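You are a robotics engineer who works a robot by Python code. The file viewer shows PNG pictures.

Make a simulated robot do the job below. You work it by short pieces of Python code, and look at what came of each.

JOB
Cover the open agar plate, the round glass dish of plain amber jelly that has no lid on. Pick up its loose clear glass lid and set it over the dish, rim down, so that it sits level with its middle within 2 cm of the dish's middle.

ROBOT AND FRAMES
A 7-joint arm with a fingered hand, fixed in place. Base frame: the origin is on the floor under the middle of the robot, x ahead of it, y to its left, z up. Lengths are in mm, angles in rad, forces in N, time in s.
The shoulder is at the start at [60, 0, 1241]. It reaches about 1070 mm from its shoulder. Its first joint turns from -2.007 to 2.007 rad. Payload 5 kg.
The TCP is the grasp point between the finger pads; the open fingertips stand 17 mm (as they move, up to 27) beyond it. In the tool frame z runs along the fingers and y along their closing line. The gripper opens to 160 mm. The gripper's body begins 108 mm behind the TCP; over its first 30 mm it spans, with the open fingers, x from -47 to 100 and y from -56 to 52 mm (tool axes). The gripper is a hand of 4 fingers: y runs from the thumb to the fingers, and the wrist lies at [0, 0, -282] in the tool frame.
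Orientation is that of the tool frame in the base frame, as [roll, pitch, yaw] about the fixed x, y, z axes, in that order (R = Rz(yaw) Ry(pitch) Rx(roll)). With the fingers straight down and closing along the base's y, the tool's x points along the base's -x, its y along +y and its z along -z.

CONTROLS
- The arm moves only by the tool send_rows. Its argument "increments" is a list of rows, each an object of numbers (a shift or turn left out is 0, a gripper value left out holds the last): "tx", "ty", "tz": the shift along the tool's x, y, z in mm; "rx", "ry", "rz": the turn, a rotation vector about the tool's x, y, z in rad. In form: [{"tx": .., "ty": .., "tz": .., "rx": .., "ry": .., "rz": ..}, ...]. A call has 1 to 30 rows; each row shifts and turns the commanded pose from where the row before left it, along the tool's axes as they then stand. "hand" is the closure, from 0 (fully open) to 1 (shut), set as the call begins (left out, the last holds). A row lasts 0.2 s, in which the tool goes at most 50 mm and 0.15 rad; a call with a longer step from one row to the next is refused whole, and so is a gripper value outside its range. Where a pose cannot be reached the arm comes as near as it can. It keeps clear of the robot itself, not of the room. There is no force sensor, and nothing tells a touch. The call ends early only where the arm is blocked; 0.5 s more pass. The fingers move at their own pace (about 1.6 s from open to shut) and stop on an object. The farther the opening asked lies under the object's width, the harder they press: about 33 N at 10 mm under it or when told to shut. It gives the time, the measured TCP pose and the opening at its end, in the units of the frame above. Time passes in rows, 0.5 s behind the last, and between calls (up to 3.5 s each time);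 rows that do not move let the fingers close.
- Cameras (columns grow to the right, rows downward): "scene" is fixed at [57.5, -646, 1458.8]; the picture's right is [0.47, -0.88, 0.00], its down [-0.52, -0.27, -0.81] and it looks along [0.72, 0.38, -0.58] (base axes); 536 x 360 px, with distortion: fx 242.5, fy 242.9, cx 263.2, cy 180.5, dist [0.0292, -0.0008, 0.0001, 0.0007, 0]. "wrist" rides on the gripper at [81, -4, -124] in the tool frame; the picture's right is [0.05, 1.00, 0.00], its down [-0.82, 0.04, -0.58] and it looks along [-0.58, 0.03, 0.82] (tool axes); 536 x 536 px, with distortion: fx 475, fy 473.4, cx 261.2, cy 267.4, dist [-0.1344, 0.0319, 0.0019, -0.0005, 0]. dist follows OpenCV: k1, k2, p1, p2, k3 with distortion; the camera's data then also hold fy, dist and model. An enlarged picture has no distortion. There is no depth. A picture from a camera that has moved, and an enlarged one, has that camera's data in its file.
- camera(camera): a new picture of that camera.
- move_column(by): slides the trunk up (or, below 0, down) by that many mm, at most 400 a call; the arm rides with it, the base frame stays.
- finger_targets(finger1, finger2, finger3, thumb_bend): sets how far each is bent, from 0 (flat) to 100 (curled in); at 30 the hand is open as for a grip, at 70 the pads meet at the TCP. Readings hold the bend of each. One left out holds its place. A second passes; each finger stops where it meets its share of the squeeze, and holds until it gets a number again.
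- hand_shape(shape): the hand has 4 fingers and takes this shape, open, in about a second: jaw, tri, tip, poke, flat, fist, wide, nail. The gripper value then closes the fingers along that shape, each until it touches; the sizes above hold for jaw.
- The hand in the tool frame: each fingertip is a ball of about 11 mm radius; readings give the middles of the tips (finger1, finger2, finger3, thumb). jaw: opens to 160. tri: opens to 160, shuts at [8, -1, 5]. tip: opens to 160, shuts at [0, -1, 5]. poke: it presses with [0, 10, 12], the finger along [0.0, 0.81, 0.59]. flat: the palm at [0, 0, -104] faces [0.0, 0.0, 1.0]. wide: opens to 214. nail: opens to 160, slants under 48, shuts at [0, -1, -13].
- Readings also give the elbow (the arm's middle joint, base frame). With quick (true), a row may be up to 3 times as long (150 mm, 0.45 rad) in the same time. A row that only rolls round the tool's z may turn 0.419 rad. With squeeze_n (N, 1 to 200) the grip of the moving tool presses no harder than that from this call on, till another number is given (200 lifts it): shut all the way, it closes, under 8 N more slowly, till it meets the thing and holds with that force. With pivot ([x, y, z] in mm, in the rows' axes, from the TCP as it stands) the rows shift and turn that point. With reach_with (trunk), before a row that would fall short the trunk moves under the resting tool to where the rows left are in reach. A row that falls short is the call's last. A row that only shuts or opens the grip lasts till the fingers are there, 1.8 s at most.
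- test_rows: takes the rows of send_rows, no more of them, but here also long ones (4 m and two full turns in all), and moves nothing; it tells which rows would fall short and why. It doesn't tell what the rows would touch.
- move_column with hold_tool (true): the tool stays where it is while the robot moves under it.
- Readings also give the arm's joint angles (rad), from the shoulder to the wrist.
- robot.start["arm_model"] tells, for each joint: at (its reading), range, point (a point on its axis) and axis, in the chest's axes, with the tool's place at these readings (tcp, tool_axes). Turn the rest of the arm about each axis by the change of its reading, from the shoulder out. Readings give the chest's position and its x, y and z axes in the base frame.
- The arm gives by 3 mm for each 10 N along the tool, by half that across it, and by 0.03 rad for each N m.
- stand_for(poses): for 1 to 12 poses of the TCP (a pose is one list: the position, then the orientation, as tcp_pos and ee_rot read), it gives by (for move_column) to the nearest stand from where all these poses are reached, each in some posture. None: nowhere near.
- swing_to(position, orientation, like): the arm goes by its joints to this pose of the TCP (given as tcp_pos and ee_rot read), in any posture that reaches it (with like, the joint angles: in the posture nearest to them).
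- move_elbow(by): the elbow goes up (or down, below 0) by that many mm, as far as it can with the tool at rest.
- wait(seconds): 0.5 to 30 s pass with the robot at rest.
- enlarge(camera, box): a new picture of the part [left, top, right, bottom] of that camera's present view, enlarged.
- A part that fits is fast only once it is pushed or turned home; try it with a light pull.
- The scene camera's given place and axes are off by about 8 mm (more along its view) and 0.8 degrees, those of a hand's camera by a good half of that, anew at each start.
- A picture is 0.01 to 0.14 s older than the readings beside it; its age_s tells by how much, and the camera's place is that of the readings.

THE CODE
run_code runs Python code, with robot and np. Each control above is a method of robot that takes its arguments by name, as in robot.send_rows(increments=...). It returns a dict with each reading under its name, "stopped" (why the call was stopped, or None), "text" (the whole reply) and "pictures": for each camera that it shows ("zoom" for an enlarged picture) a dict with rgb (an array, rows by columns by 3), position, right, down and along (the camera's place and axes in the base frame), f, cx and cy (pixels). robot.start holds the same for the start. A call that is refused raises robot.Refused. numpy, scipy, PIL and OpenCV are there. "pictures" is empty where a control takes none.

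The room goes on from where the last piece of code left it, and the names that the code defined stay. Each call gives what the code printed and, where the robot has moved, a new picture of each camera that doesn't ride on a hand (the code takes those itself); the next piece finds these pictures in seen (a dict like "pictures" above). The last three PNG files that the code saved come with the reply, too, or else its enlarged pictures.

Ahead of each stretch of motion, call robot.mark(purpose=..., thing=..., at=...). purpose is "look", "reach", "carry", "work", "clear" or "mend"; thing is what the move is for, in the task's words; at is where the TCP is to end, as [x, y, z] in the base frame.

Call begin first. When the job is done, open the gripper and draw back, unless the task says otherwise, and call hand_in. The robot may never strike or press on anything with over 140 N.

Request:
begin()

```text
The code runs in /workdir/runs/start0.
clock: 0.0
tcp_pos: [464.1, -86.6, 1182.8]
ee_rot: [-3.141, 0.0, 3.14]
gripper_width: 159.9
shape: jaw
bend: [30.0, 30.0, 30.0, 30.0]
fingertips: [[29.9, 90.4, 7.4], [-0.2, 90.0, 7.9], [-30.7, 89.9, 6.7], [-0.2, -92.6, 4.0]]
joint angles: [0.707, 0.044, 0.506, 2.053, -0.367, 1.237, -2.101]
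elbow: [110.1, -19.5, 1626.7]
trunk travel left (down, up): [-850.0, 140.0]
chest position: [-0.4, 0.6, 1240.2]
chest axes: [[1.0, 0.0002, 0.0], [-0.0002, 1.0, 0.0], [0.0, 0.0, 1.0]]
at 0 s; pictures: scene
```

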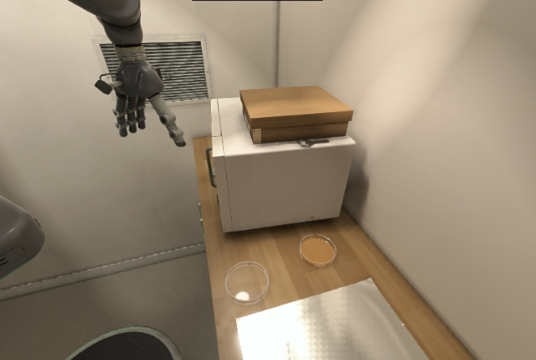

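```python
from PIL import Image
import json
print({k:v for k,v in robot.start.items() if k not in('pictures','text')})
p=robot.start['pictures']
print({k:{a:b for a,b in v.items() if a!='rgb'} for k,v in p.items()})
z1=robot.enlarge(camera='scene',box=[200,240,300,320])
z2=robot.enlarge(camera='scene',box=[275,215,365,285])
w=robot.camera(camera='wrist')
for n,z in (('z1',z1),('z2',z2)):
    pp=z['pictures']['zoom']; print({a:b for a,b in pp.items() if a!='rgb'}, pp['rgb'].shape); Image.fromarray(pp['rgb']).save(n+'.png')
Image.fromarray(w['pictures']['wrist']['rgb']).save('w0.png')
print({a:b for a,b in w['pictures']['wrist'].items() if a!='rgb'})
```

```text
{'stopped': None, 'clock': 0.0, 'tcp_pos': [464.1, -86.6, 1182.8], 'ee_rot': [-3.141, 0.0, 3.14], 'gripper_width': 159.9, 'shape': 'jaw', 'bend': [30.0, 30.0, 30.0, 30.0], 'fingertips': [[29.9, 90.4, 7.4], [-0.2, 90.0, 7.9], [-30.7, 89.9, 6.7], [-0.2, -92.6, 4.0]], 'joint angles': [0.707, 0.044, 0.506, 2.053, -0.367, 1.237, -2.101], 'elbow': [110.1, -19.5, 1626.7], 'trunk travel left (down, up)': [-850.0, 140.0], 'chest position': [-0.4, 0.6, 1240.2], 'chest axes': [[1.0, 0.0002, 0.0], [-0.0002, 1.0, 0.0], [0.0, 0.0, 1.0]], 'arm_model': {'at': [0.70703, 0.04328, 0.50615, 2.05216, -0.36652, 1.23691, -2.10207], 'range': [[-1.95477, 1.95477], [-0.31416, 2.70526], [-2.56563, 2.56563], [0.03491, 2.56563], [-2.86234, 2.86234], [-2.86234, 2.86234], [-3.00197, 3.00197]], 'point': [[60.0, 0.0, -99.9], [60.0, 0.0, 0.1], [63.8, -3.3, 116.0], [111.4, -18.8, 385.1], [237.8, -44.0, 357.0], [465.7, -87.7, 224.4], [465.7, -87.7, 154.4]], 'axis': [[0.0, 0.0, -1.0], [0.6496, 0.7602, 0.0], [0.0329, -0.0282, 0.9991], [0.2, 0.9796, 0.021], [0.8527, -0.1634, -0.4961], [0.4384, 0.7465, -0.5005], [-0.0004, -0.0002, -1.0]], 'slides': [False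, False, False, False, False, False, False], 'tcp': [465.6, -87.7, -57.4], 'tool_axes': [[-1.0, -0.0002, 0.0004], [-0.0002, 1.0, -0.0002], [-0.0004, -0.0002, -1.0]]}}
{'scene': {'position': array([  57.5, -646. , 1458.8]), 'right': array([ 0.4691, -0.8832,  0.    ]), 'down': array([-0.5156, -0.2739, -0.8119]), 'along': array([ 0.717 ,  0.3808, -0.5838]), 'f': 242.5, 'cx': 263.2, 'cy': 180.5, 'fy': 242.9, 'dist': array([ 0.0292, -0.0008,  0.0001,  0.0007,  0.    ]), 'model': 'radial', 'age_s': 0.039}, 'wrist': {'position': array([ 384. ,  -91.6, 1308.4]), 'right': array([-5.280e-02,  9.986e-01,  2.000e-04]), 'down': array([0.8161, 0.0429, 0.5763]), 'along': array([ 0.5754,  0.0307, -0.8172]), 'f': 475.0, 'cx': 261.2, 'cy': 267.4, 'fy': 473.4, 'dist': array([-0.1344,  0.0319,  0.0019, -0.0005,  0.    ]), 'model': 'radial', 'age_s': 0.04}}
{'position': array([  57.5, -646. , 1458.8]), 'right': array([ 0.4691, -0.8832,  0.    ]), 'down': array([-0.5156, -0.2739, -0.8119]), 'along': array([ 0.717 ,  0.3808, -0.5838]), 'f': 1099.8, 'cx': 327.6, 'cy': -268.4, 'age_s': 0.039} (357, 536, 3)
{'position': array([  57.5, -646. , 1458.8]), 'right': array([ 0.4691, -0.8832,  0.    ]), 'down': array([-0.5156, -0.2739, -0.8119]), 'along': array([ 0.717 ,  0.3808, -0.5838]), 'f': 1246.2, 'cx': -22.1, 'cy': -176.1, 'age_s': 0.039} (357, 536, 3)
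{'position': array([ 384. ,  -91.6, 1308.4]), 'right': array([-5.280e-02,  9.986e-01,  2.000e-04]), 'down': array([0.8161, 0.0429, 0.5763]), 'along': array([ 0.5754,  0.0307, -0.8172]), 'f': 475.0, 'cx': 261.2, 'cy': 267.4, 'fy': 473.4, 'dist': array([-0.1344,  0.0319,  0.0019, -0.0005,  0.    ]), 'model': 'radial', 'age_s': 0.04}
at 0 s; pictures: z1.png, z2.png, w0.png
```

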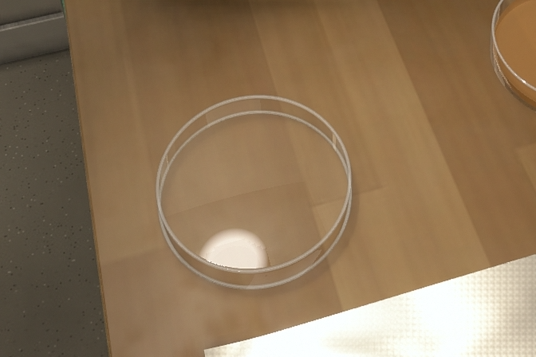

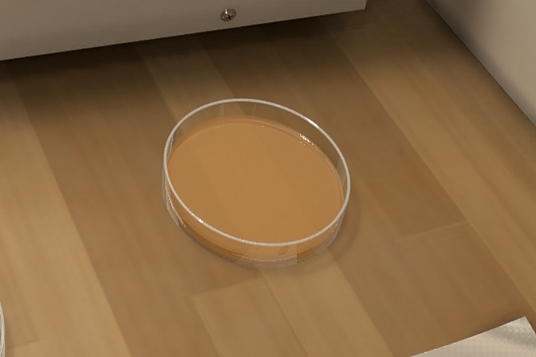

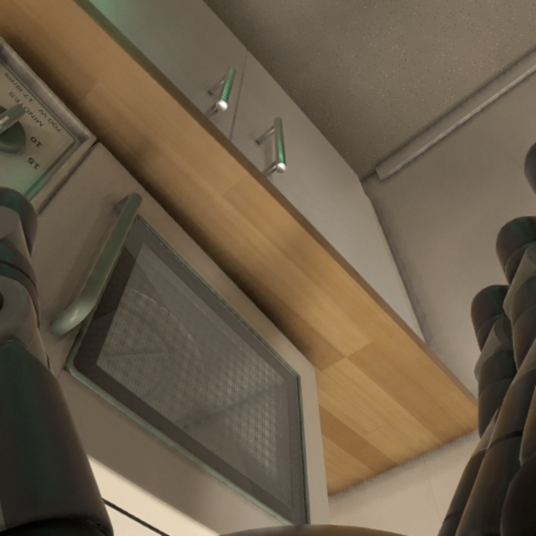

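```python
import cv2
from scipy.spatial.transform import Rotation as Rot
def ray(c,u,v):
    if 'dist' in c:
        K=np.array([[c['f'],0,c['cx']],[0,c.get('fy',c['f']),c['cy']],[0,0,1]])
        x,y=cv2.undistortPoints(np.array([[[u,v]]],float),K,np.array(c['dist']))[0,0]
    else:
        x,y=(u-c['cx'])/c['f'],(v-c['cy'])/c['f']
    d=c['right']*x+c['down']*y+c['along']
    return np.array(c['position'],float),d/np.linalg.norm(d)
def onz(c,u,v,z):
    o,d=ray(c,u,v); return o+d*(z-o[2])/d[2]
def proj(c,P):
    P=np.atleast_2d(P)-c['position']
    X=np.stack([P@c['right'],P@c['down'],P@c['along']],1)
    K=np.array([[c['f'],0,c['cx']],[0,c.get('fy',c['f']),c['cy']],[0,0,1]])
    return cv2.projectPoints(X,np.zeros(3),np.zeros(3),K,np.array(c.get('dist',np.zeros(5)),float))[0][:,0]
def tri(*rs):
    A=np.zeros((3,3));b=np.zeros(3)
    for o,d in rs:
        M=np.eye(3)-np.outer(d,d);A+=M;b+=M@o
    P=np.linalg.solve(A,b)
    return P,[np.linalg.norm(np.cross(P-o,d)) for o,d in rs]
S=robot.start['pictures']['scene']; W0=w['pictures']['wrist']
Image.fromarray(S['rgb']).resize((1608,1080),Image.LANCZOS).save('s.png')
z3=robot.enlarge(camera='scene',box=[170,110,290,250])['pictures']['zoom']
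Image.fromarray(z3['rgb']).resize((1072,714),Image.LANCZOS).save('z3.png')
Image.fromarray(W0['rgb']).resize((1072,1072),Image.LANCZOS).save('w0.png')
```

```text
at 0 s; pictures: s.png, z3.png, w0.png
```

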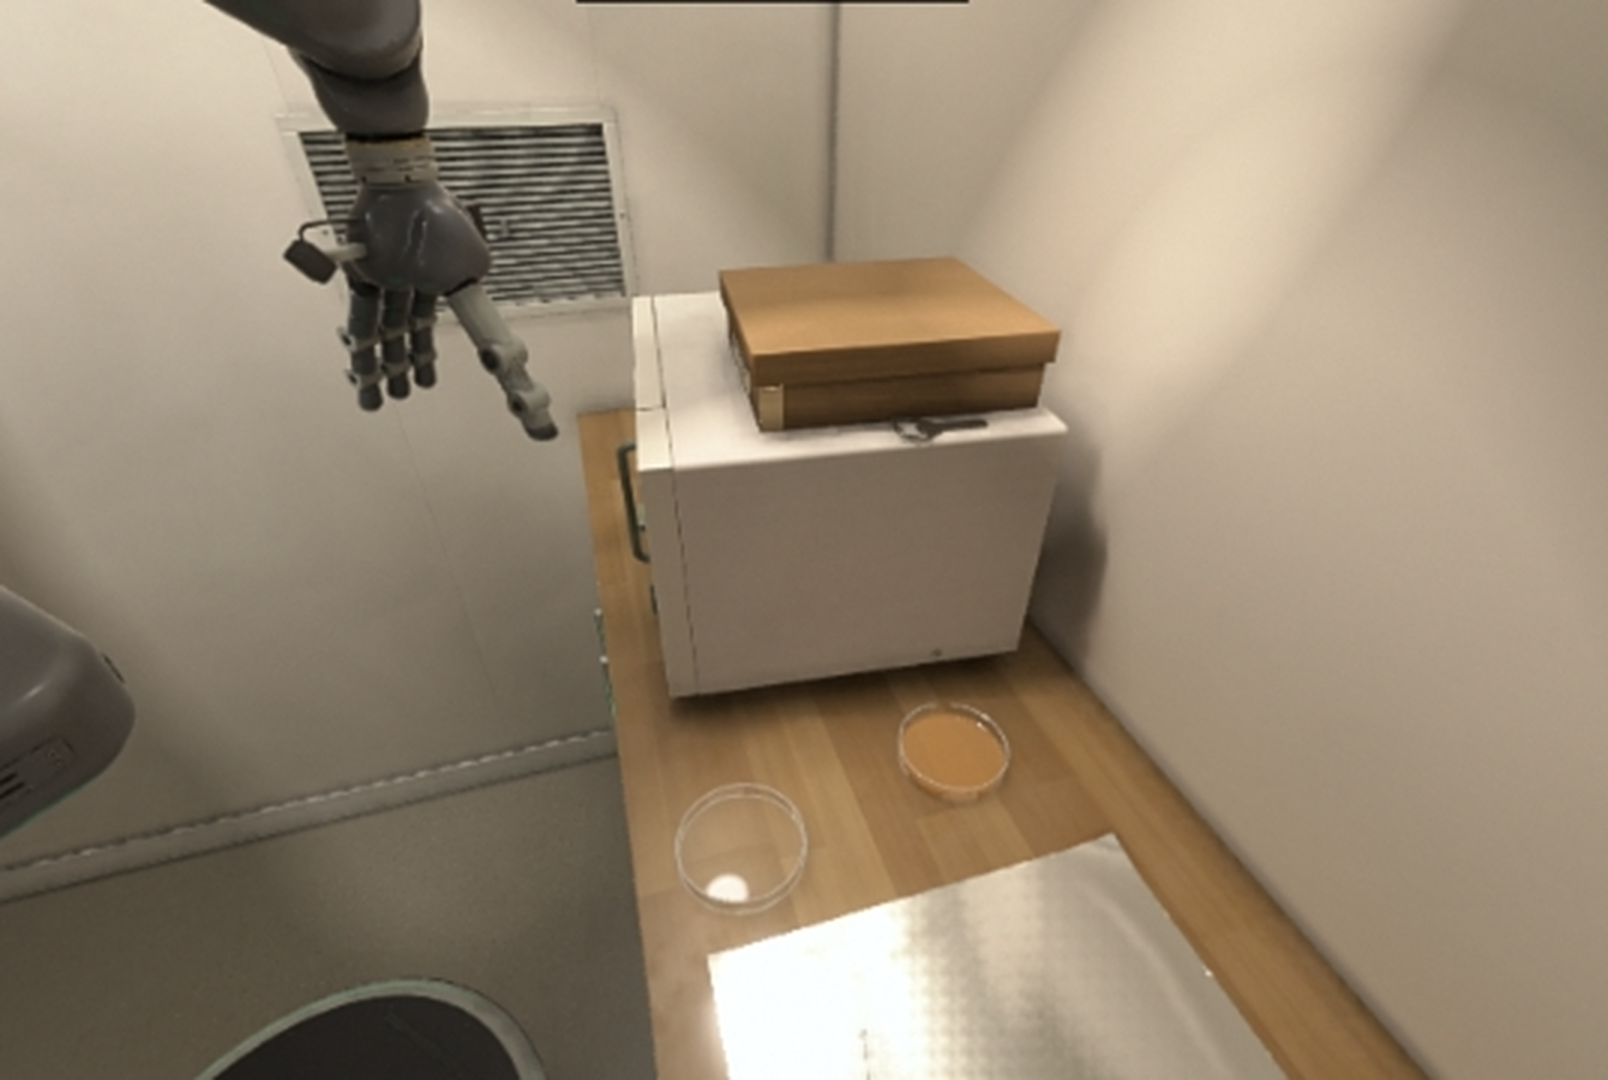

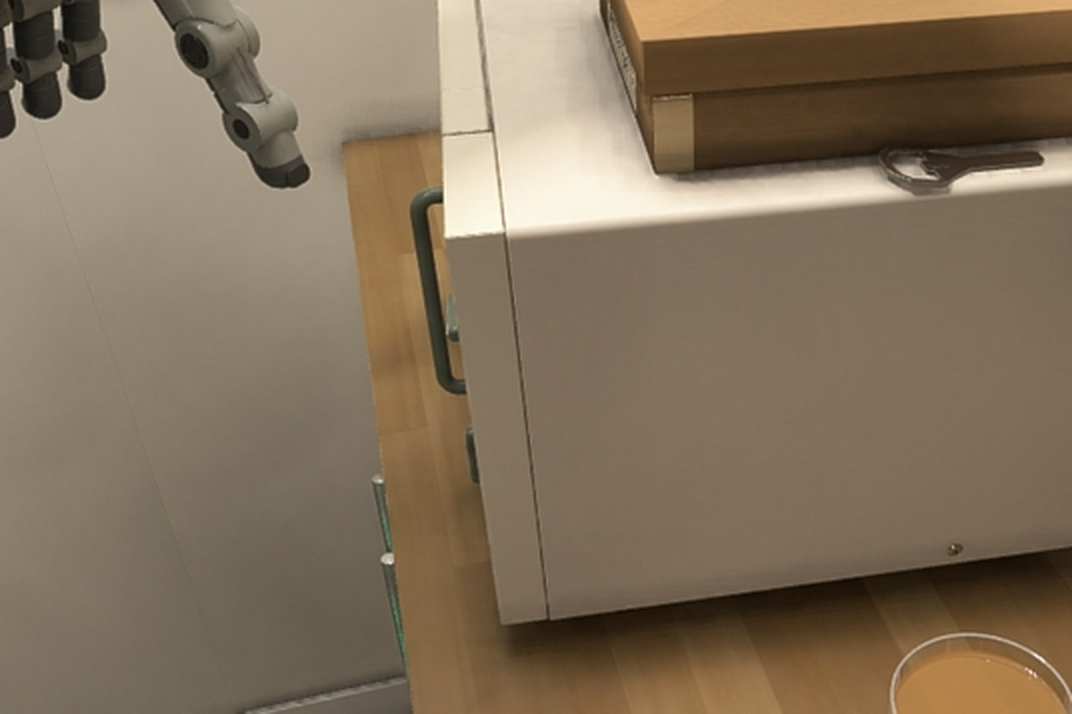

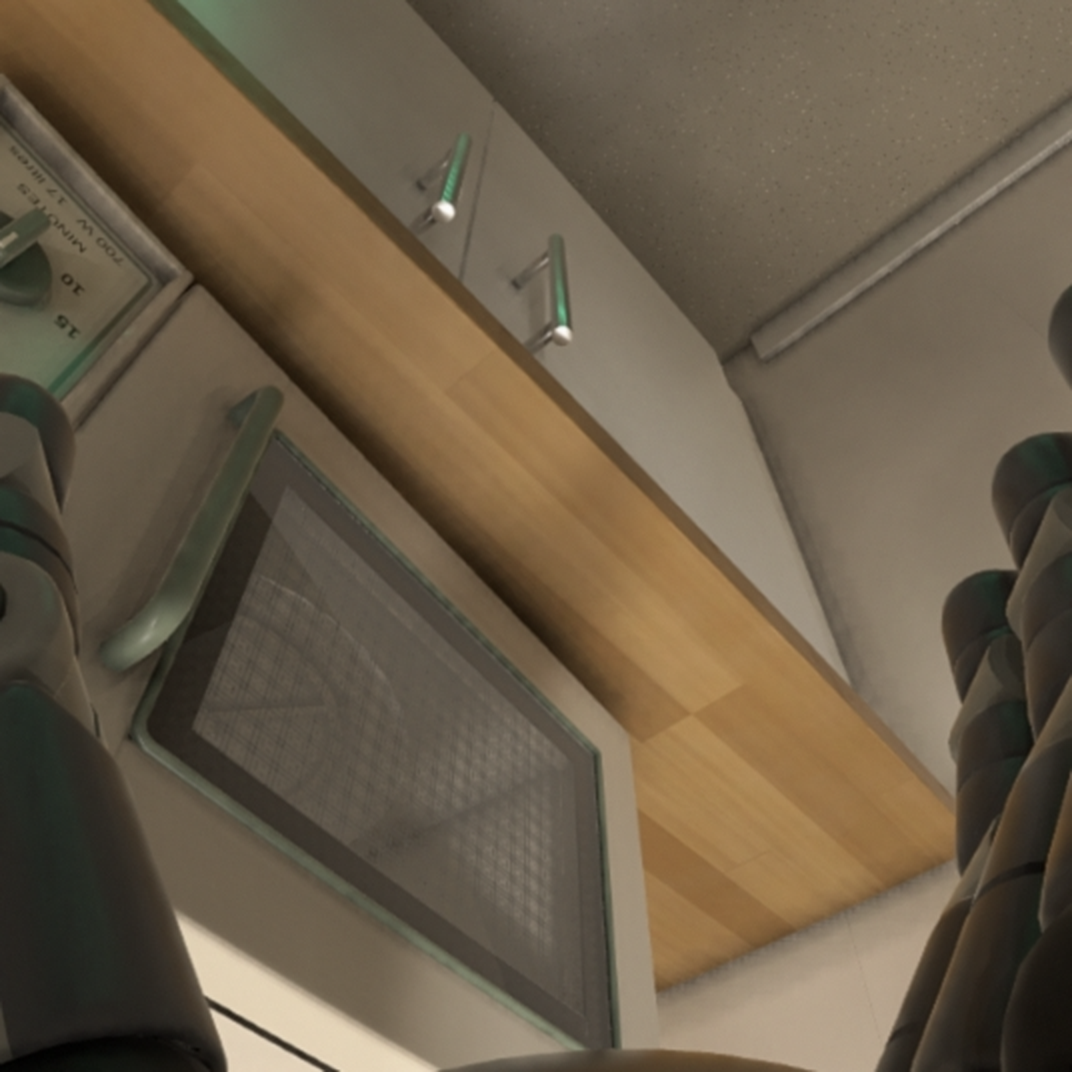

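```python
def h2(u,v): return (u+.5)/2-.5,(v+.5)/2-.5
def h3(u,v): return (u+.5)/3-.5,(v+.5)/3-.5
print(tri(ray(z3,*h2(378,480)),ray(W0,*h2(562,335))))
print(tri(ray(z3,*h2(388,558)),ray(W0,*h2(443,210))))
print('wood joint',tri(ray(z3,*h2(400,254)),ray(W0,*h2(693,713))))
print('wood joint',tri(ray(z3,*h2(429,427)),ray(W0,*h2(446,389))))
for z in (800,850,880,900,920,950):
    a=onz(S,*h3(578,414),z);b=onz(S,*h3(655,1070),z)
    d=(a-b)/np.linalg.norm(a-b); n=np.array([-d[1],d[0],0])
    ws=[onz(W0,*h2(*p),z) for p in ((148,0),(498,347),(950,812))]
    print(z,a.round(),b.round(),np.degrees(np.arctan2(d[1],d[0])),[round((q-a)@n,1) for q in ws])
Z1=z1['pictures']['zoom'];Z2=z2['pictures']['zoom']
for z in (850,900,950):
    print(z,onz(Z1,254,184,z),onz(Z2,257,172,z), np.linalg.norm(onz(Z1,157,190,z)-onz(Z1,351,180,z)))
zl=robot.enlarge(camera='scene',box=[217,255,277,310])['pictures']['zoom']
zd=robot.enlarge(camera='scene',box=[290,228,346,272])['pictures']['zoom']
Image.fromarray(zl['rgb']).resize((1608,1071),Image.BICUBIC).save('zl.png')
Image.fromarray(zd['rgb']).resize((1608,1071),Image.BICUBIC).save('zd.png')
print(zl['rgb'].shape,zd['rgb'].shape)
```

```text
(array([602.28567744, -57.29927653, 794.99913918]), [np.float64(0.23838217569120262), np.float64(0.23838217569111544)])
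(array([ 531.31673077, -126.79765366,  801.37792524]), [np.float64(1.036241958689232), np.float64(1.036241958689095)])
wood joint (array([776.49634797,  33.55993193, 903.23235992]), [np.float64(14.000830272636517), np.float64(14.000830272636293)])
wood joint (array([ 603.36591508, -119.58472396,  871.65678062]), [np.float64(1.142970437928337), np.float64(1.1429704379283856)])
800 [1060.  379.  800.] [ 207. -449.  800.] 44.148276734560966 [np.float64(-28.8), np.float64(-25.9), np.float64(-17.3)]
850 [984. 301. 850.] [ 195. -464.  850.] 44.14827673456096 [np.float64(-10.1), np.float64(-7.4), np.float64(0.3)]
880 [938. 255. 880.] [ 189. -473.  880.] 44.148276734560945 [np.float64(1.2), np.float64(3.7), np.float64(10.9)]
900 [908. 224. 900.] [ 184. -479.  900.] 44.14827673456096 [np.float64(8.7), np.float64(11.1), np.float64(18.0)]
920 [877. 193. 920.] [ 179. -485.  920.] 44.14827673456096 [np.float64(16.2), np.float64(18.4), np.float64(25.0)]
950 [832. 146. 950.] [ 173. -494.  950.] 44.14827673456095 [np.float64(27.4), np.float64(29.5), np.float64(35.6)]
850 [ 371.60469011 -428.92918293  850.        ] [ 566.74738104 -566.01993973  850.        ] 116.7526517162798
900 [ 345.80765577 -446.75694386  900.        ] [ 524.92351597 -572.58860434  900.        ] 107.1638991114605
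950 [ 320.01062143 -464.58470479  950.        ] [ 483.0996509  -579.15726895  950.        ] 97.57514650664118
(357, 536, 3) (357, 536, 3)
at 0 s; pictures: zl.png, zd.png
```

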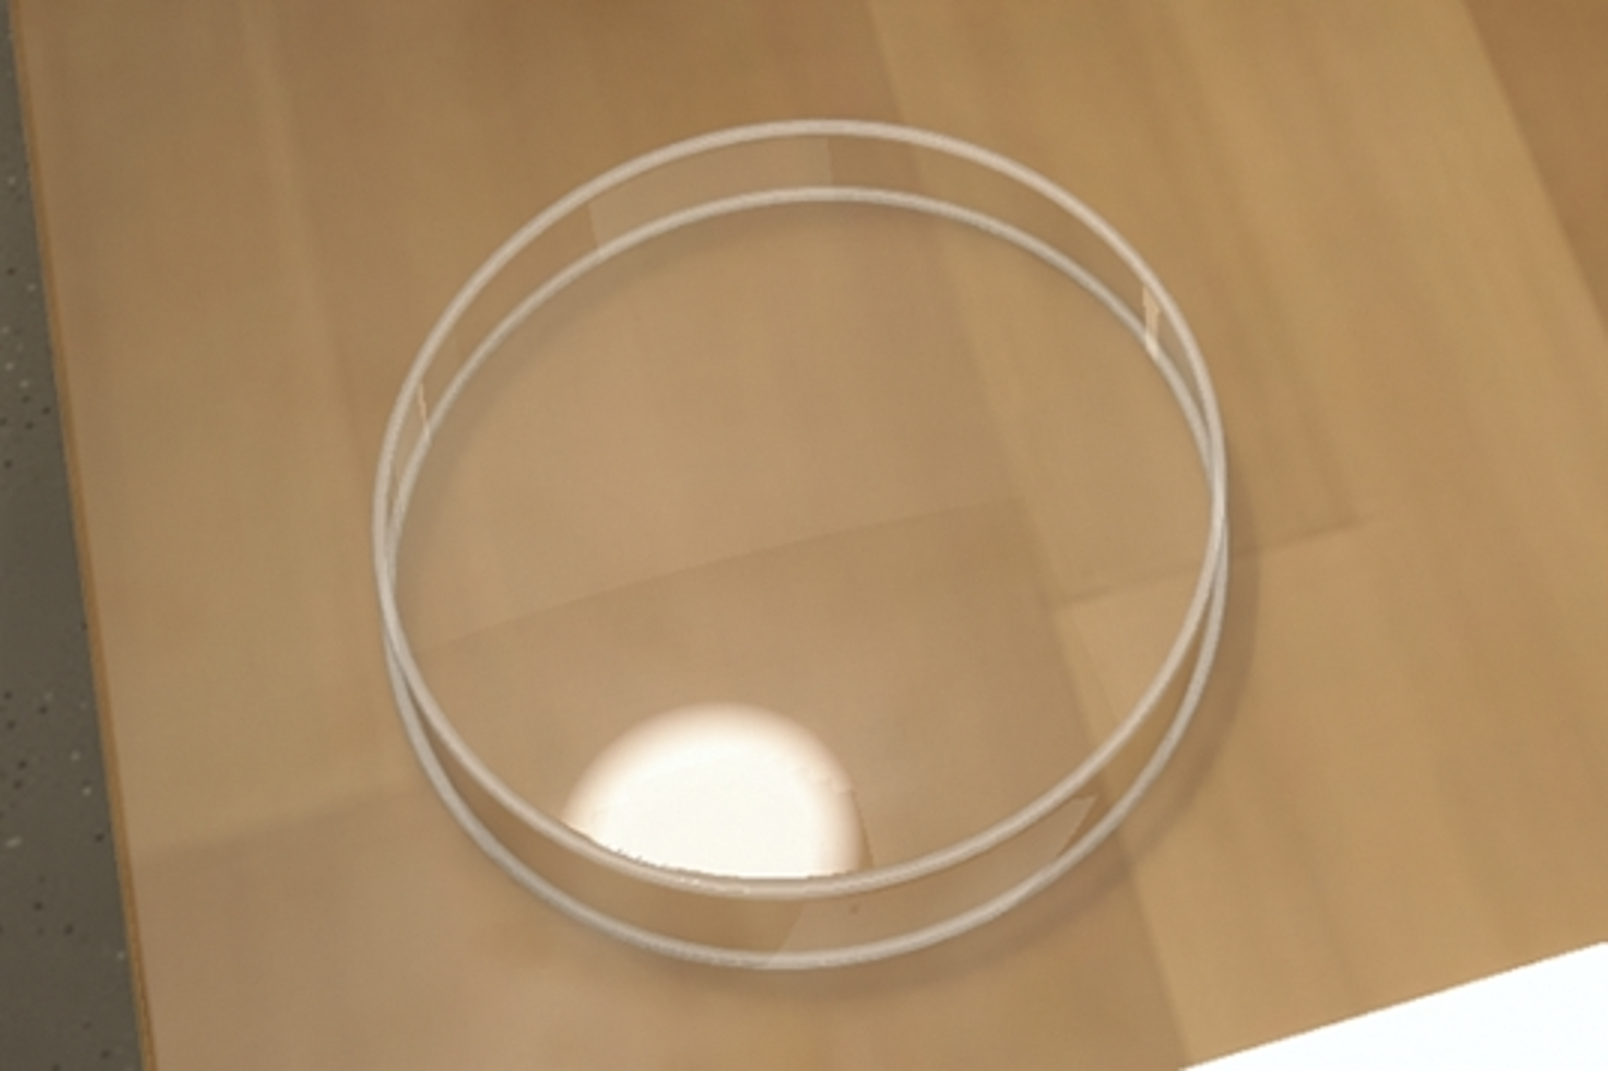

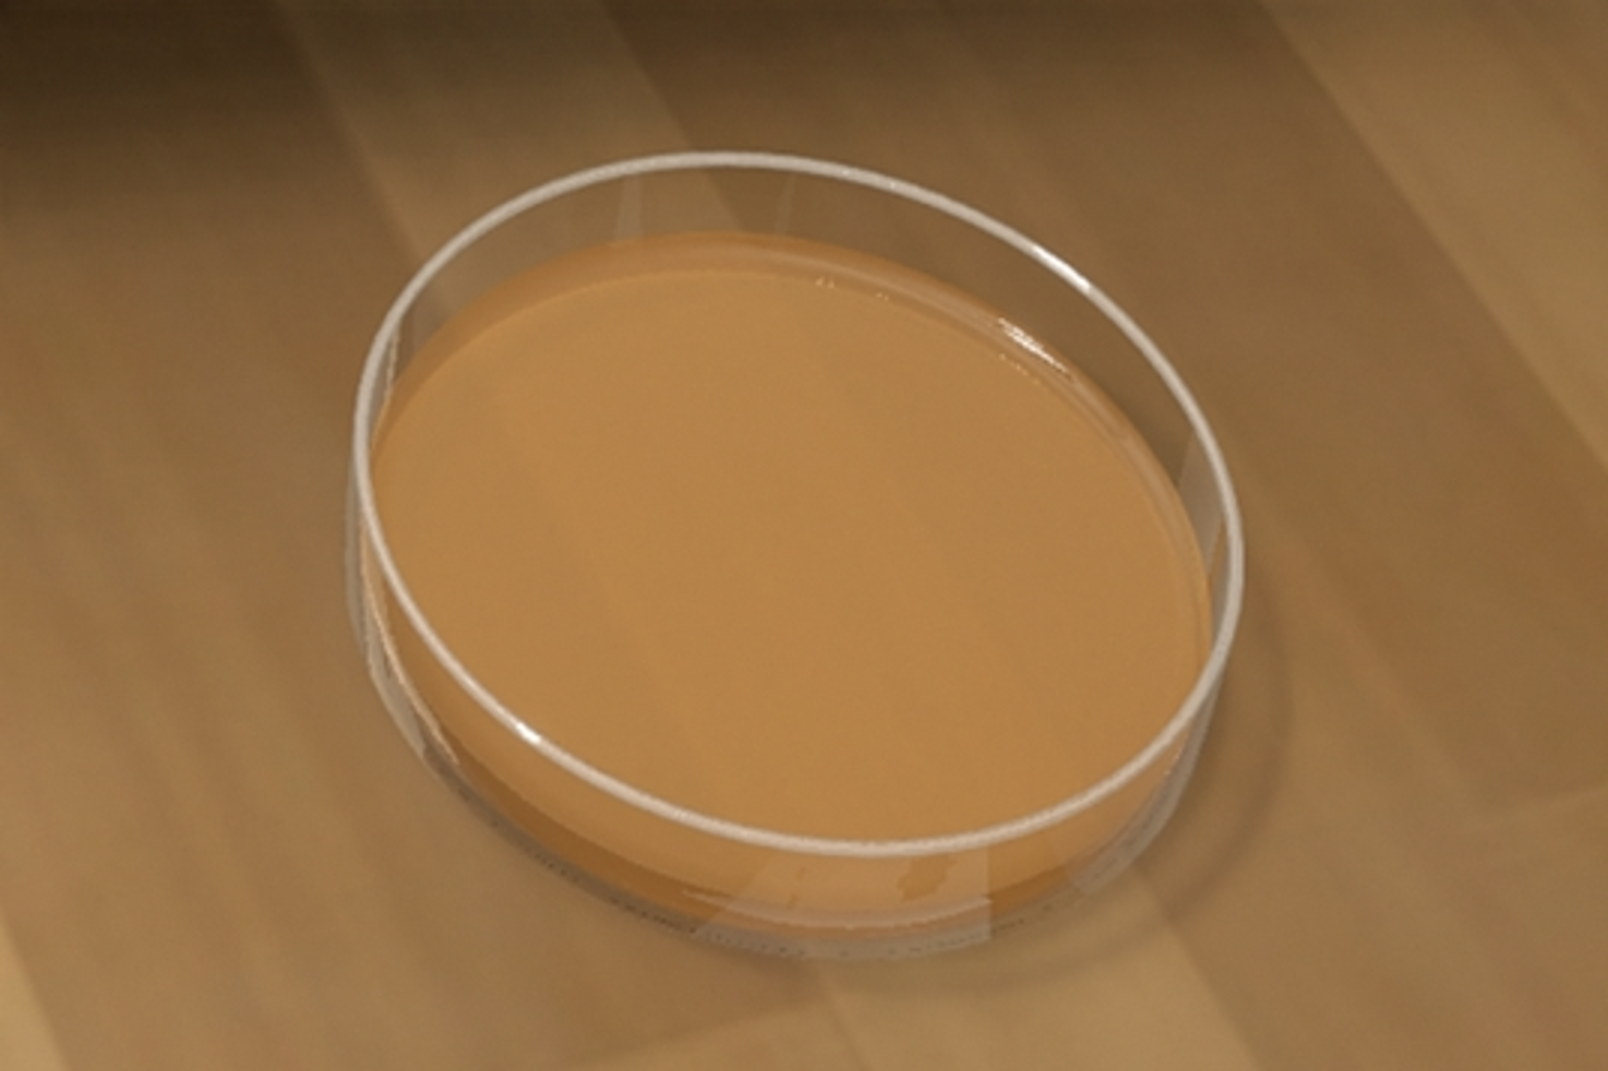

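```python
from scipy.optimize import least_squares
lt=[(820,127),(600,187),(450,330),(380,520),(420,700),(560,835),(780,888),(1000,835),(1150,700),(1218,480),(1160,290),(1000,163)]
lb=[(820,193),(600,252),(450,400),(440,790),(600,925),(790,961),(1000,905),(1150,780),(1130,325),(1000,230)]
dt=[(730,158),(520,205),(400,305),(361,440),(410,610),(530,735),(700,822),(880,849),(1100,795),(1220,650),(1236,560),(1180,395),(1050,262),(890,185)]
def circ(c,pts,z,hf=h3):
    P=np.array([onz(c,*hf(*p),z)[:2] for p in pts])
    r=least_squares(lambda x:np.linalg.norm(P-x[:2],axis=1)-x[2],[*P.mean(0),50])
    return r.x.round(1),np.abs(r.fun).max().round(2)
for zb in (860,870,880):
    print(zb,'lid bottom',circ(zl,lb,zb+1),[ (h,circ(zl,lt,zb+h)) for h in (14,16,18)])
    print('   dish',[(h,circ(zd,dt,zb+h)) for h in (18,22)])
# microwave corners, foil
for n,p in dict(mw_front_low=(672,697),mw_back_low=(1018,651)).items(): print(n,onz(S,*h3(*p),880))
for n,p in dict(foil1=(709,955),foil2=(1112,834),wall1=(1030,622),wall2=(1430,1075)).items(): print(n,onz(S,*h3(*p),870))
for z in (1100,1130,1160): print(z,onz(S,*h3(640,470),z),onz(S,*h3(1068,430),z))
```

```text
860 lid bottom (array([ 360.7, -436.4,   55.7]), np.float64(0.48)) [(14, (array([ 362.4, -435.5,   55.5]), np.float64(0.85))), (16, (array([ 361.3, -436.2,   55.3]), np.float64(0.85))), (18, (array([ 360.3, -436.9,   55.1]), np.float64(0.85)))]
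   dish [(18, (array([ 545.7, -568.1,   51.8]), np.float64(0.36))), (22, (array([ 542.3, -568.6,   51.4]), np.float64(0.35)))]
870 lid bottom (array([ 355.6, -439.9,   54.8]), np.float64(0.47)) [(14, (array([ 357.2, -439.1,   54.6]), np.float64(0.84))), (16, (array([ 356.1, -439.8,   54.4]), np.float64(0.84))), (18, (array([ 355.1, -440.5,   54.2]), np.float64(0.83)))]
   dish [(18, (array([ 537.3, -569.4,   50.9]), np.float64(0.35))), (22, (array([ 533.9, -570. ,   50.5]), np.float64(0.35)))]
880 lid bottom (array([ 350.5, -443.4,   53.9]), np.float64(0.46)) [(14, (array([ 352. , -442.7,   53.6]), np.float64(0.82))), (16, (array([ 350.9, -443.4,   53.4]), np.float64(0.82))), (18, (array([ 349.9, -444.1,   53.2]), np.float64(0.82)))]
   dish [(18, (array([ 528.9, -570.8,   50. ]), np.float64(0.34))), (22, (array([ 525.5, -571.3,   49.6]), np.float64(0.34)))]
mw_front_low [ 464.6605563  -288.58708951  880.        ]
mw_back_low [ 703.98327849 -592.35772067  880.        ]
foil1 [ 270.35613416 -461.52796807  870.        ]
foil2 [ 524.50653948 -719.78454317  870.        ]
wall1 [ 771.31036293 -592.01156413  870.        ]
wall2 [ 439.81058944 -931.70960971  870.        ]
1100 [ 536.19148228 -224.76875289 1100.        ] [ 818.72795995 -577.23068875 1100.        ]
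1130 [ 496.16711085 -259.98875683 1130.        ] [ 755.08013722 -582.98063117 1130.        ]
1160 [ 456.14273942 -295.20876076 1160.        ] [ 691.43231448 -588.73057358 1160.        ]
at 0 s; pictures: none, as the robot has not moved
```

```python
from scipy.spatial.transform import Slerp
from scipy.interpolate import CubicSpline
def RR(r): return Rot.from_euler('xyz',r['ee_rot'])
def Rdown(deg): return Rot.from_euler('z',deg,degrees=True)*Rot.from_matrix(np.diag([-1.,1,-1]))
def rows_from(p0,R0,poses):
    rows=[];p=np.array(p0,float);R=R0
    for q,Q in poses:
        t=R.inv().apply(np.array(q)-p);rv=(R.inv()*Q).as_rotvec()
        rows.append(dict(zip(('tx','ty','tz','rx','ry','rz'),[float(x) for x in (*t,*rv)])))
        p=np.array(q,float);R=Q
    return rows
def bez(ctrl,R0,R1,n,ease=True):
    ctrl=np.array(ctrl,float)
    def B(t):
        c=ctrl.copy()
        while len(c)>1:c=c[:-1]*(1-t)+c[1:]*t
        return c[0]
    ts=np.linspace(0,1,400);P=np.array([B(t) for t in ts]);L=np.r_[0,np.cumsum(np.linalg.norm(np.diff(P,axis=0),axis=1))];L/=L[-1]
    sl=Slerp([0,1],Rot.concatenate([R0,R1]));out=[]
    for i in range(1,n+1):
        s=i/n
        if ease:s=0.35*s+0.65*(3*s*s-2*s**3)
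        s=min(s,1)
        out.append((B(np.interp(s,L,ts)),sl(s)))
    return out
mo=np.array([465,-289.]);ma=np.array([.785,.62]);mb=np.array([.62,-.785])
def mwdist(P):
    a=(P[:,:2]-mo)@ma;b=(P[:,:2]-mo)@mb
    da=np.maximum(np.maximum(-a,a-480),0);db=np.maximum(np.maximum(-b-np.where(a>80,45,0),b-400),0);dz=np.maximum(P[:,2]-1160,0)
    return np.sqrt(da**2+db**2+dz**2).min()
hand=np.array([[x,y,z] for x in(-50,0,50) for y in(-106,-50,0,50,101) for z in (27,-30,-100,-167)]+[[110,y,-130] for y in(-30,30)],float)
st=robot.start;p0=np.array(st['tcp_pos']);R0=RR(st);RG=Rdown(38)
path=bez([p0,[370,-200,1190],[345,-430,1160],[356,-440,985]],R0,RG,16)
for q,Q in path: print(q.round(),round(mwdist(Q.apply(hand)+q)))
rows=rows_from(p0,R0,path)
print(max(np.linalg.norm([r['tx'],r['ty'],r['tz']]) for r in rows))
print(robot.test_rows(increments=rows_from(p0,R0,path+[([356,-440,897],RG),([356,-440,950],RG),([535,-570,950],RG),([535,-570,900],RG),([535,-570,1000],RG)]))['text'])
zt=robot.enlarge(camera='scene',box=[170,0,350,100])
```

```text
[ 456.  -97. 1183.] 0
[ 444. -114. 1184.] 35
[ 431. -136. 1183.] 25
[ 417. -162. 1182.] 12
[ 404. -193. 1179.] 0
[ 392. -227. 1174.] 19
[ 381. -262. 1165.] 24
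[ 372. -298. 1154.] 47
[ 364. -333. 1138.] 60
[ 359. -365. 1119.] 82
[ 355. -392. 1095.] 96
[ 354. -413. 1069.] 109
[ 354. -427. 1043.] 119
[ 354. -435. 1018.] 125
[ 355. -439.  999.] 128
[ 356. -440.  985.] 129
38.923622529442476
would fall short: row 19, 20, 21 (row 19: joint 7 at its end (1 is at the shoulder); short by 71.0 mm and 0.0 rad; another posture of the arm reaches the last pose; with reach_with the robot looks for a place from which the rows are in reach)
fingertips at the last pose, as now bent (base frame): [[458.0, -519.0, 994.0], [482.0, -500.0, 994.0], [505.0, -482.0, 994.0], [594.0, -643.0, 997.0]]
at 0 s; pictures: scene, 009_zoom.png
```

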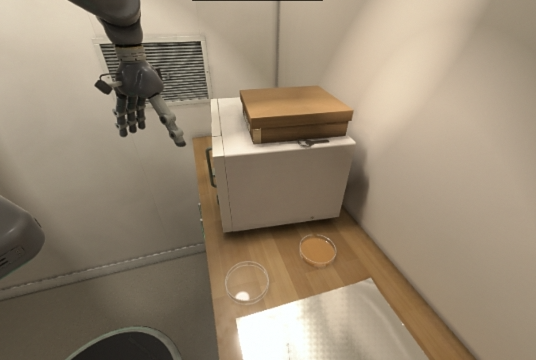

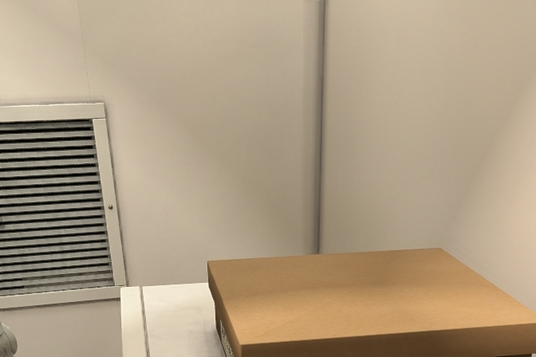

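```python
for yaw in (25,18,10,0,-15,-52):
    RG=Rdown(yaw)
    path=bez([p0,[310,-130,1205],[300,-420,1170],[356,-440,985]],R0,RG,16)
    print(yaw,[round(mwdist(Q.apply(hand)+q)) for q,Q in path], round(mwdist(RG.apply(hand)+[535,-570,900])))
    print(robot.test_rows(increments=rows_from(p0,R0,path+[([356,-440,897],RG),([356,-440,950],RG),([540,-575,950],RG),([540,-575,895],RG),([540,-575,1000],RG)]))['text'][:260])
```

```text
25 [5, 54, 55, 50, 41, 51, 69, 81, 93, 105, 110, 116, 119, 117, 115, 113] 47
would fall short: row 19, 21 (row 19: joint 7 at its end (1 is at the shoulder); short by 6.0 mm and 0.0 rad; another posture of the arm reaches the last pose; with reach_with the robot looks for a place from which the rows are in reach)
fingertips at the last
18 [5, 54, 55, 50, 44, 56, 71, 85, 92, 102, 106, 110, 108, 105, 103, 101] 37
every row is in reach
fingertips at the last pose, as now bent (base frame): [[486.0, -500.0, 994.0], [515.0, -490.0, 994.0], [543.0, -481.0, 994.0], [571.0, -663.0, 997.0]]
10 [5, 54, 55, 51, 46, 61, 73, 86, 93, 96, 102, 98, 95, 93, 91, 88] 27
every row is in reach
fingertips at the last pose, as now bent (base frame): [[497.0, -492.0, 994.0], [526.0, -487.0, 994.0], [556.0, -482.0, 994.0], [558.0, -666.0, 997.0]]
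0 [5, 54, 56, 51, 50, 68, 77, 86, 92, 91, 88, 84, 83, 81, 79, 77] 17
every row is in reach
fingertips at the last pose, as now bent (base frame): [[512.0, -486.0, 994.0], [542.0, -486.0, 994.0], [572.0, -486.0, 994.0], [543.0, -668.0, 997.0]]
-15 [5, 53, 57, 53, 56, 76, 83, 86, 83, 78, 69, 69, 72, 72, 70, 68] 8
every row is in reach
fingertips at the last pose, as now bent (base frame): [[537.0, -481.0, 994.0], [566.0, -489.0, 994.0], [595.0, -497.0, 994.0], [519.0, -665.0, 997.0]]
-52 [6, 53, 60, 59, 74, 85, 85, 75, 56, 43, 56, 69, 76, 79, 79, 78] 18
every row is in reach
fingertips at the last pose, as now bent (base frame): [[595.0, -497.0, 994.0], [613.0, -520.0, 994.0], [632.0, -544.0, 994.0], [470.0, -633.0, 997.0]]
at 0 s; pictures: scene
```

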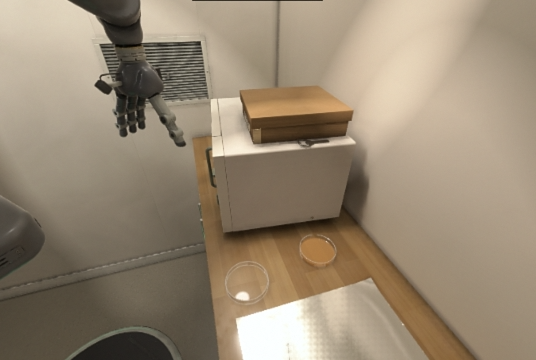

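```python
RG=Rdown(15)
path=bez([p0,[310,-130,1205],[300,-420,1170],[356,-440,970]],R0,RG,16)
rows=rows_from(p0,R0,path)
print(max(np.linalg.norm([r['tx'],r['ty'],r['tz']]) for r in rows))
robot.mark(purpose='reach',thing='clear glass lid',at=[356,-440,970])
r=robot.send_rows(increments=rows,hand=0.16)
print(r['text'])
w1=robot.camera(camera='wrist');W1=w1['pictures']['wrist']
Image.fromarray(W1['rgb']).resize((1608,1608),Image.BICUBIC).save('w1.png')
```

```text
42.45785250061334
clock: 3.7
tcp_pos: [359.9, -439.8, 969.4]
ee_rot: [-3.141, 0.0, -2.88]
gripper_width: 132.4
shape: jaw
bend: [36.0, 36.0, 36.0, 37.0]
fingertips: [[29.9, 77.9, 5.7], [0.2, 78.2, 6.3], [-29.7, 78.0, 6.0], [0.8, -80.2, 4.0]]
joint angles: [1.173, 0.632, 0.248, 1.85, -0.438, 0.801, -2.833]
elbow: [171.2, -234.4, 1529.5]
joints allow a turn about the tool's z of: [6.283, -0.524]
trunk travel left (down, up): [-850.0, 140.0]
chest position: [-0.5, 0.4, 1240.3]
chest axes: [[1.0, 0.0, 0.0001], [0.0, 1.0, 0.0002], [-0.0001, -0.0002, 1.0]]
at 4 s; pictures: scene, w1.png
```

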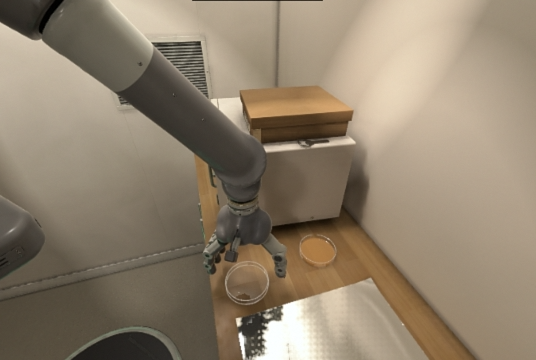

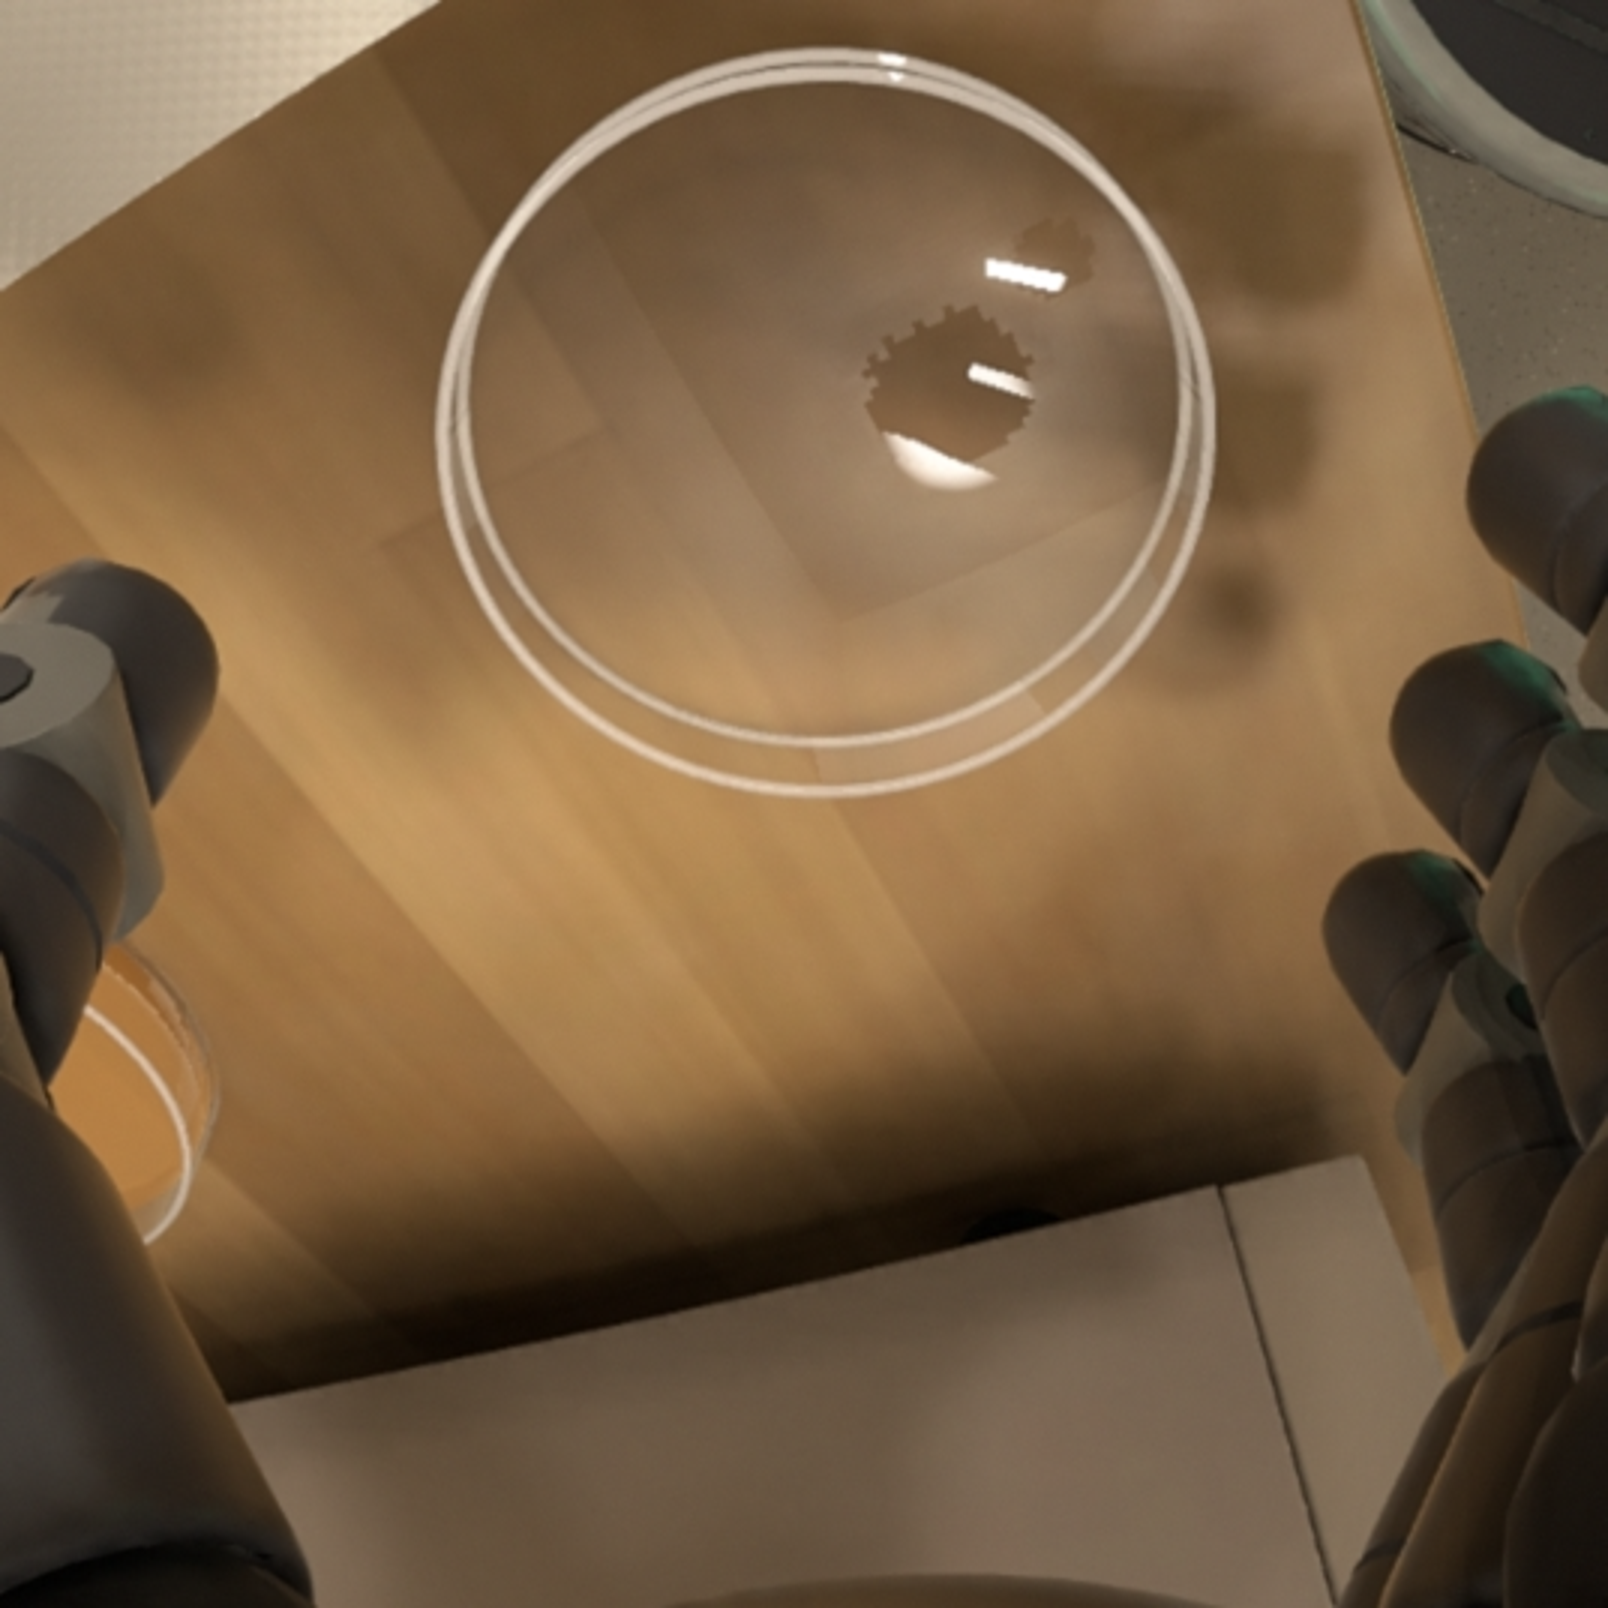

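```python
from scipy.ndimage import map_coordinates, gaussian_filter
def ringpts(c,ctr,z,R,search=1.2,n=90,angs=None):
    # refine bright ring near the projected circle; returns pixel points
    img=c['rgb'].astype(float)[:,:,2]
    out=[]
    for a in (np.linspace(0,2*np.pi,n,endpoint=False) if angs is None else angs):
        rs=np.linspace(R-search,R+search,41)
        P=np.stack([ctr[0]+rs*np.cos(a),ctr[1]+rs*np.sin(a),np.full_like(rs,z)],1)
        uv=proj(c,P)
        if uv.min()<1 or uv[:,0].max()>img.shape[1]-2 or uv[:,1].max()>img.shape[0]-2: continue
        v=map_coordinates(img,[uv[:,1],uv[:,0]],order=3)
        i=v.argmax()
        if 2<i<38 and v[i]-max(v[0],v[-1])>10: out.append(uv[i])
    return np.array(out)
idn=lambda u,v:(u,v)
wt=[(830,54),(600,130),(443,430),(500,632),(650,753),(820,792),(1000,745),(1150,620),(1208,420),(1160,245),(1000,95)]
wb=[(830,73),(463,420),(520,590),(650,703),(820,742),(1000,700),(1130,580),(1186,410)]
for zb in (860,865,870,875,880):
    print(zb,'W bot',circ(W1,wb,zb+1),'W top',[(h,circ(W1,wt,zb+h)[0]) for h in (15,16,17)],'S',circ(zl,lb,zb+1)[0])
print({a:b for a,b in W1.items() if a!='rgb'})
print('mw corner',tri(ray(W1,*h3(1362,1156)),ray(z3,*h2(500,626))))
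print('mw seam',tri(ray(W1,*h3(1221,1187)),ray(z3,*h2(549,620))))
print('wood',tri(ray(W1,*h3(598,426)),ray(zl,*h3(1055,607))))
print('wood2',tri(ray(W1,*h3(832,617)),ray(zl,*h3(1020,497))))
# fingertip check in wrist and scene
Rm=RR(r);tips=Rm.apply(np.array(r['fingertips']))+r['tcp_pos']
print(tips.round(1), (proj(W1,tips)*3+1).round())
zh=robot.enlarge(camera='scene',box=[190,225,300,310])['pictures']['zoom']
im=cv2.resize(zh['rgb'],None,fx=3,fy=3,interpolation=cv2.INTER_CUBIC)
for t in tips:
    u=proj(zh,t)[0]*3+1; rad=11*zh['f']*3/((t-zh['position'])@zh['along'])
    cv2.circle(im,(int(u[0]),int(u[1])),int(rad),(255,0,0),1)
Image.fromarray(im).save('zh.png')
```

```text
860 W bot (array([ 364.8, -432.5,   61.4]), np.float64(0.87)) W top [(15, array([ 364. , -433.2,   63.1])), (16, array([ 363.7, -433.3,   62.8])), (17, array([ 363.3, -433.5,   62.5]))] S [ 360.7 -436.4   55.7]
865 W bot (array([ 363. , -433.2,   60.1]), np.float64(0.85)) W top [(15, array([ 362.2, -433.9,   61.7])), (16, array([ 361.8, -434.1,   61.4])), (17, array([ 361.4, -434.2,   61.1]))] S [ 358.1 -438.1   55.3]
870 W bot (array([ 361.3, -433.9,   58.7]), np.float64(0.83)) W top [(15, array([ 360.3, -434.7,   60.2])), (16, array([ 359.9, -434.8,   59.9])), (17, array([ 359.5, -435. ,   59.7]))] S [ 355.6 -439.9   54.8]
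875 W bot (array([ 359.5, -434.6,   57.4]), np.float64(0.81)) W top [(15, array([ 358.4, -435.4,   58.8])), (16, array([ 358. , -435.6,   58.5])), (17, array([ 357.7, -435.7,   58.2]))] S [ 353.  -441.7   54.3]
880 W bot (array([ 357.7, -435.3,   56.1]), np.float64(0.79)) W top [(15, array([ 356.5, -436.2,   57.4])), (16, array([ 356.2, -436.3,   57.1])), (17, array([ 355.8, -436.5,   56.8]))] S [ 350.5 -443.4   53.9]
{'position': array([ 281.7, -466.2, 1094.3]), 'right': array([-0.3065,  0.9519, -0.0011]), 'down': array([0.7774, 0.2509, 0.5768]), 'along': array([ 0.5493,  0.1759, -0.8169]), 'f': 475.0, 'cx': 261.2, 'cy': 267.4, 'fy': 473.4, 'dist': array([-0.1344,  0.0319,  0.0019, -0.0005,  0.    ]), 'model': 'radial', 'age_s': 0.03}
mw corner (array([ 407.46595638, -336.52399915,  958.14998182]), [np.float64(0.2214205682043763), np.float64(0.22142056820442269)])
mw seam (array([ 421.47518172, -355.41219787,  958.11785265]), [np.float64(2.2564475180250563), np.float64(2.2564475180249186)])
wood (array([ 371.93484274, -469.89222263,  859.56479374]), [np.float64(1.689514264158966), np.float64(1.6895142641588388)])
wood2 (array([ 548.96522628, -359.90458374,  549.70513691]), [np.float64(0.7949556192483265), np.float64(0.7949556192484)])
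[[ 310.9 -372.3  963.7]
 [ 339.5 -364.3  963.1]
 [ 368.4 -356.8  963.4]
 [ 379.9 -517.5  965.4]] [[1570.  521.]
 [1482.  758.]
 [1404.  957.]
 [  63.  705.]]
at 4 s; pictures: zh.png
```

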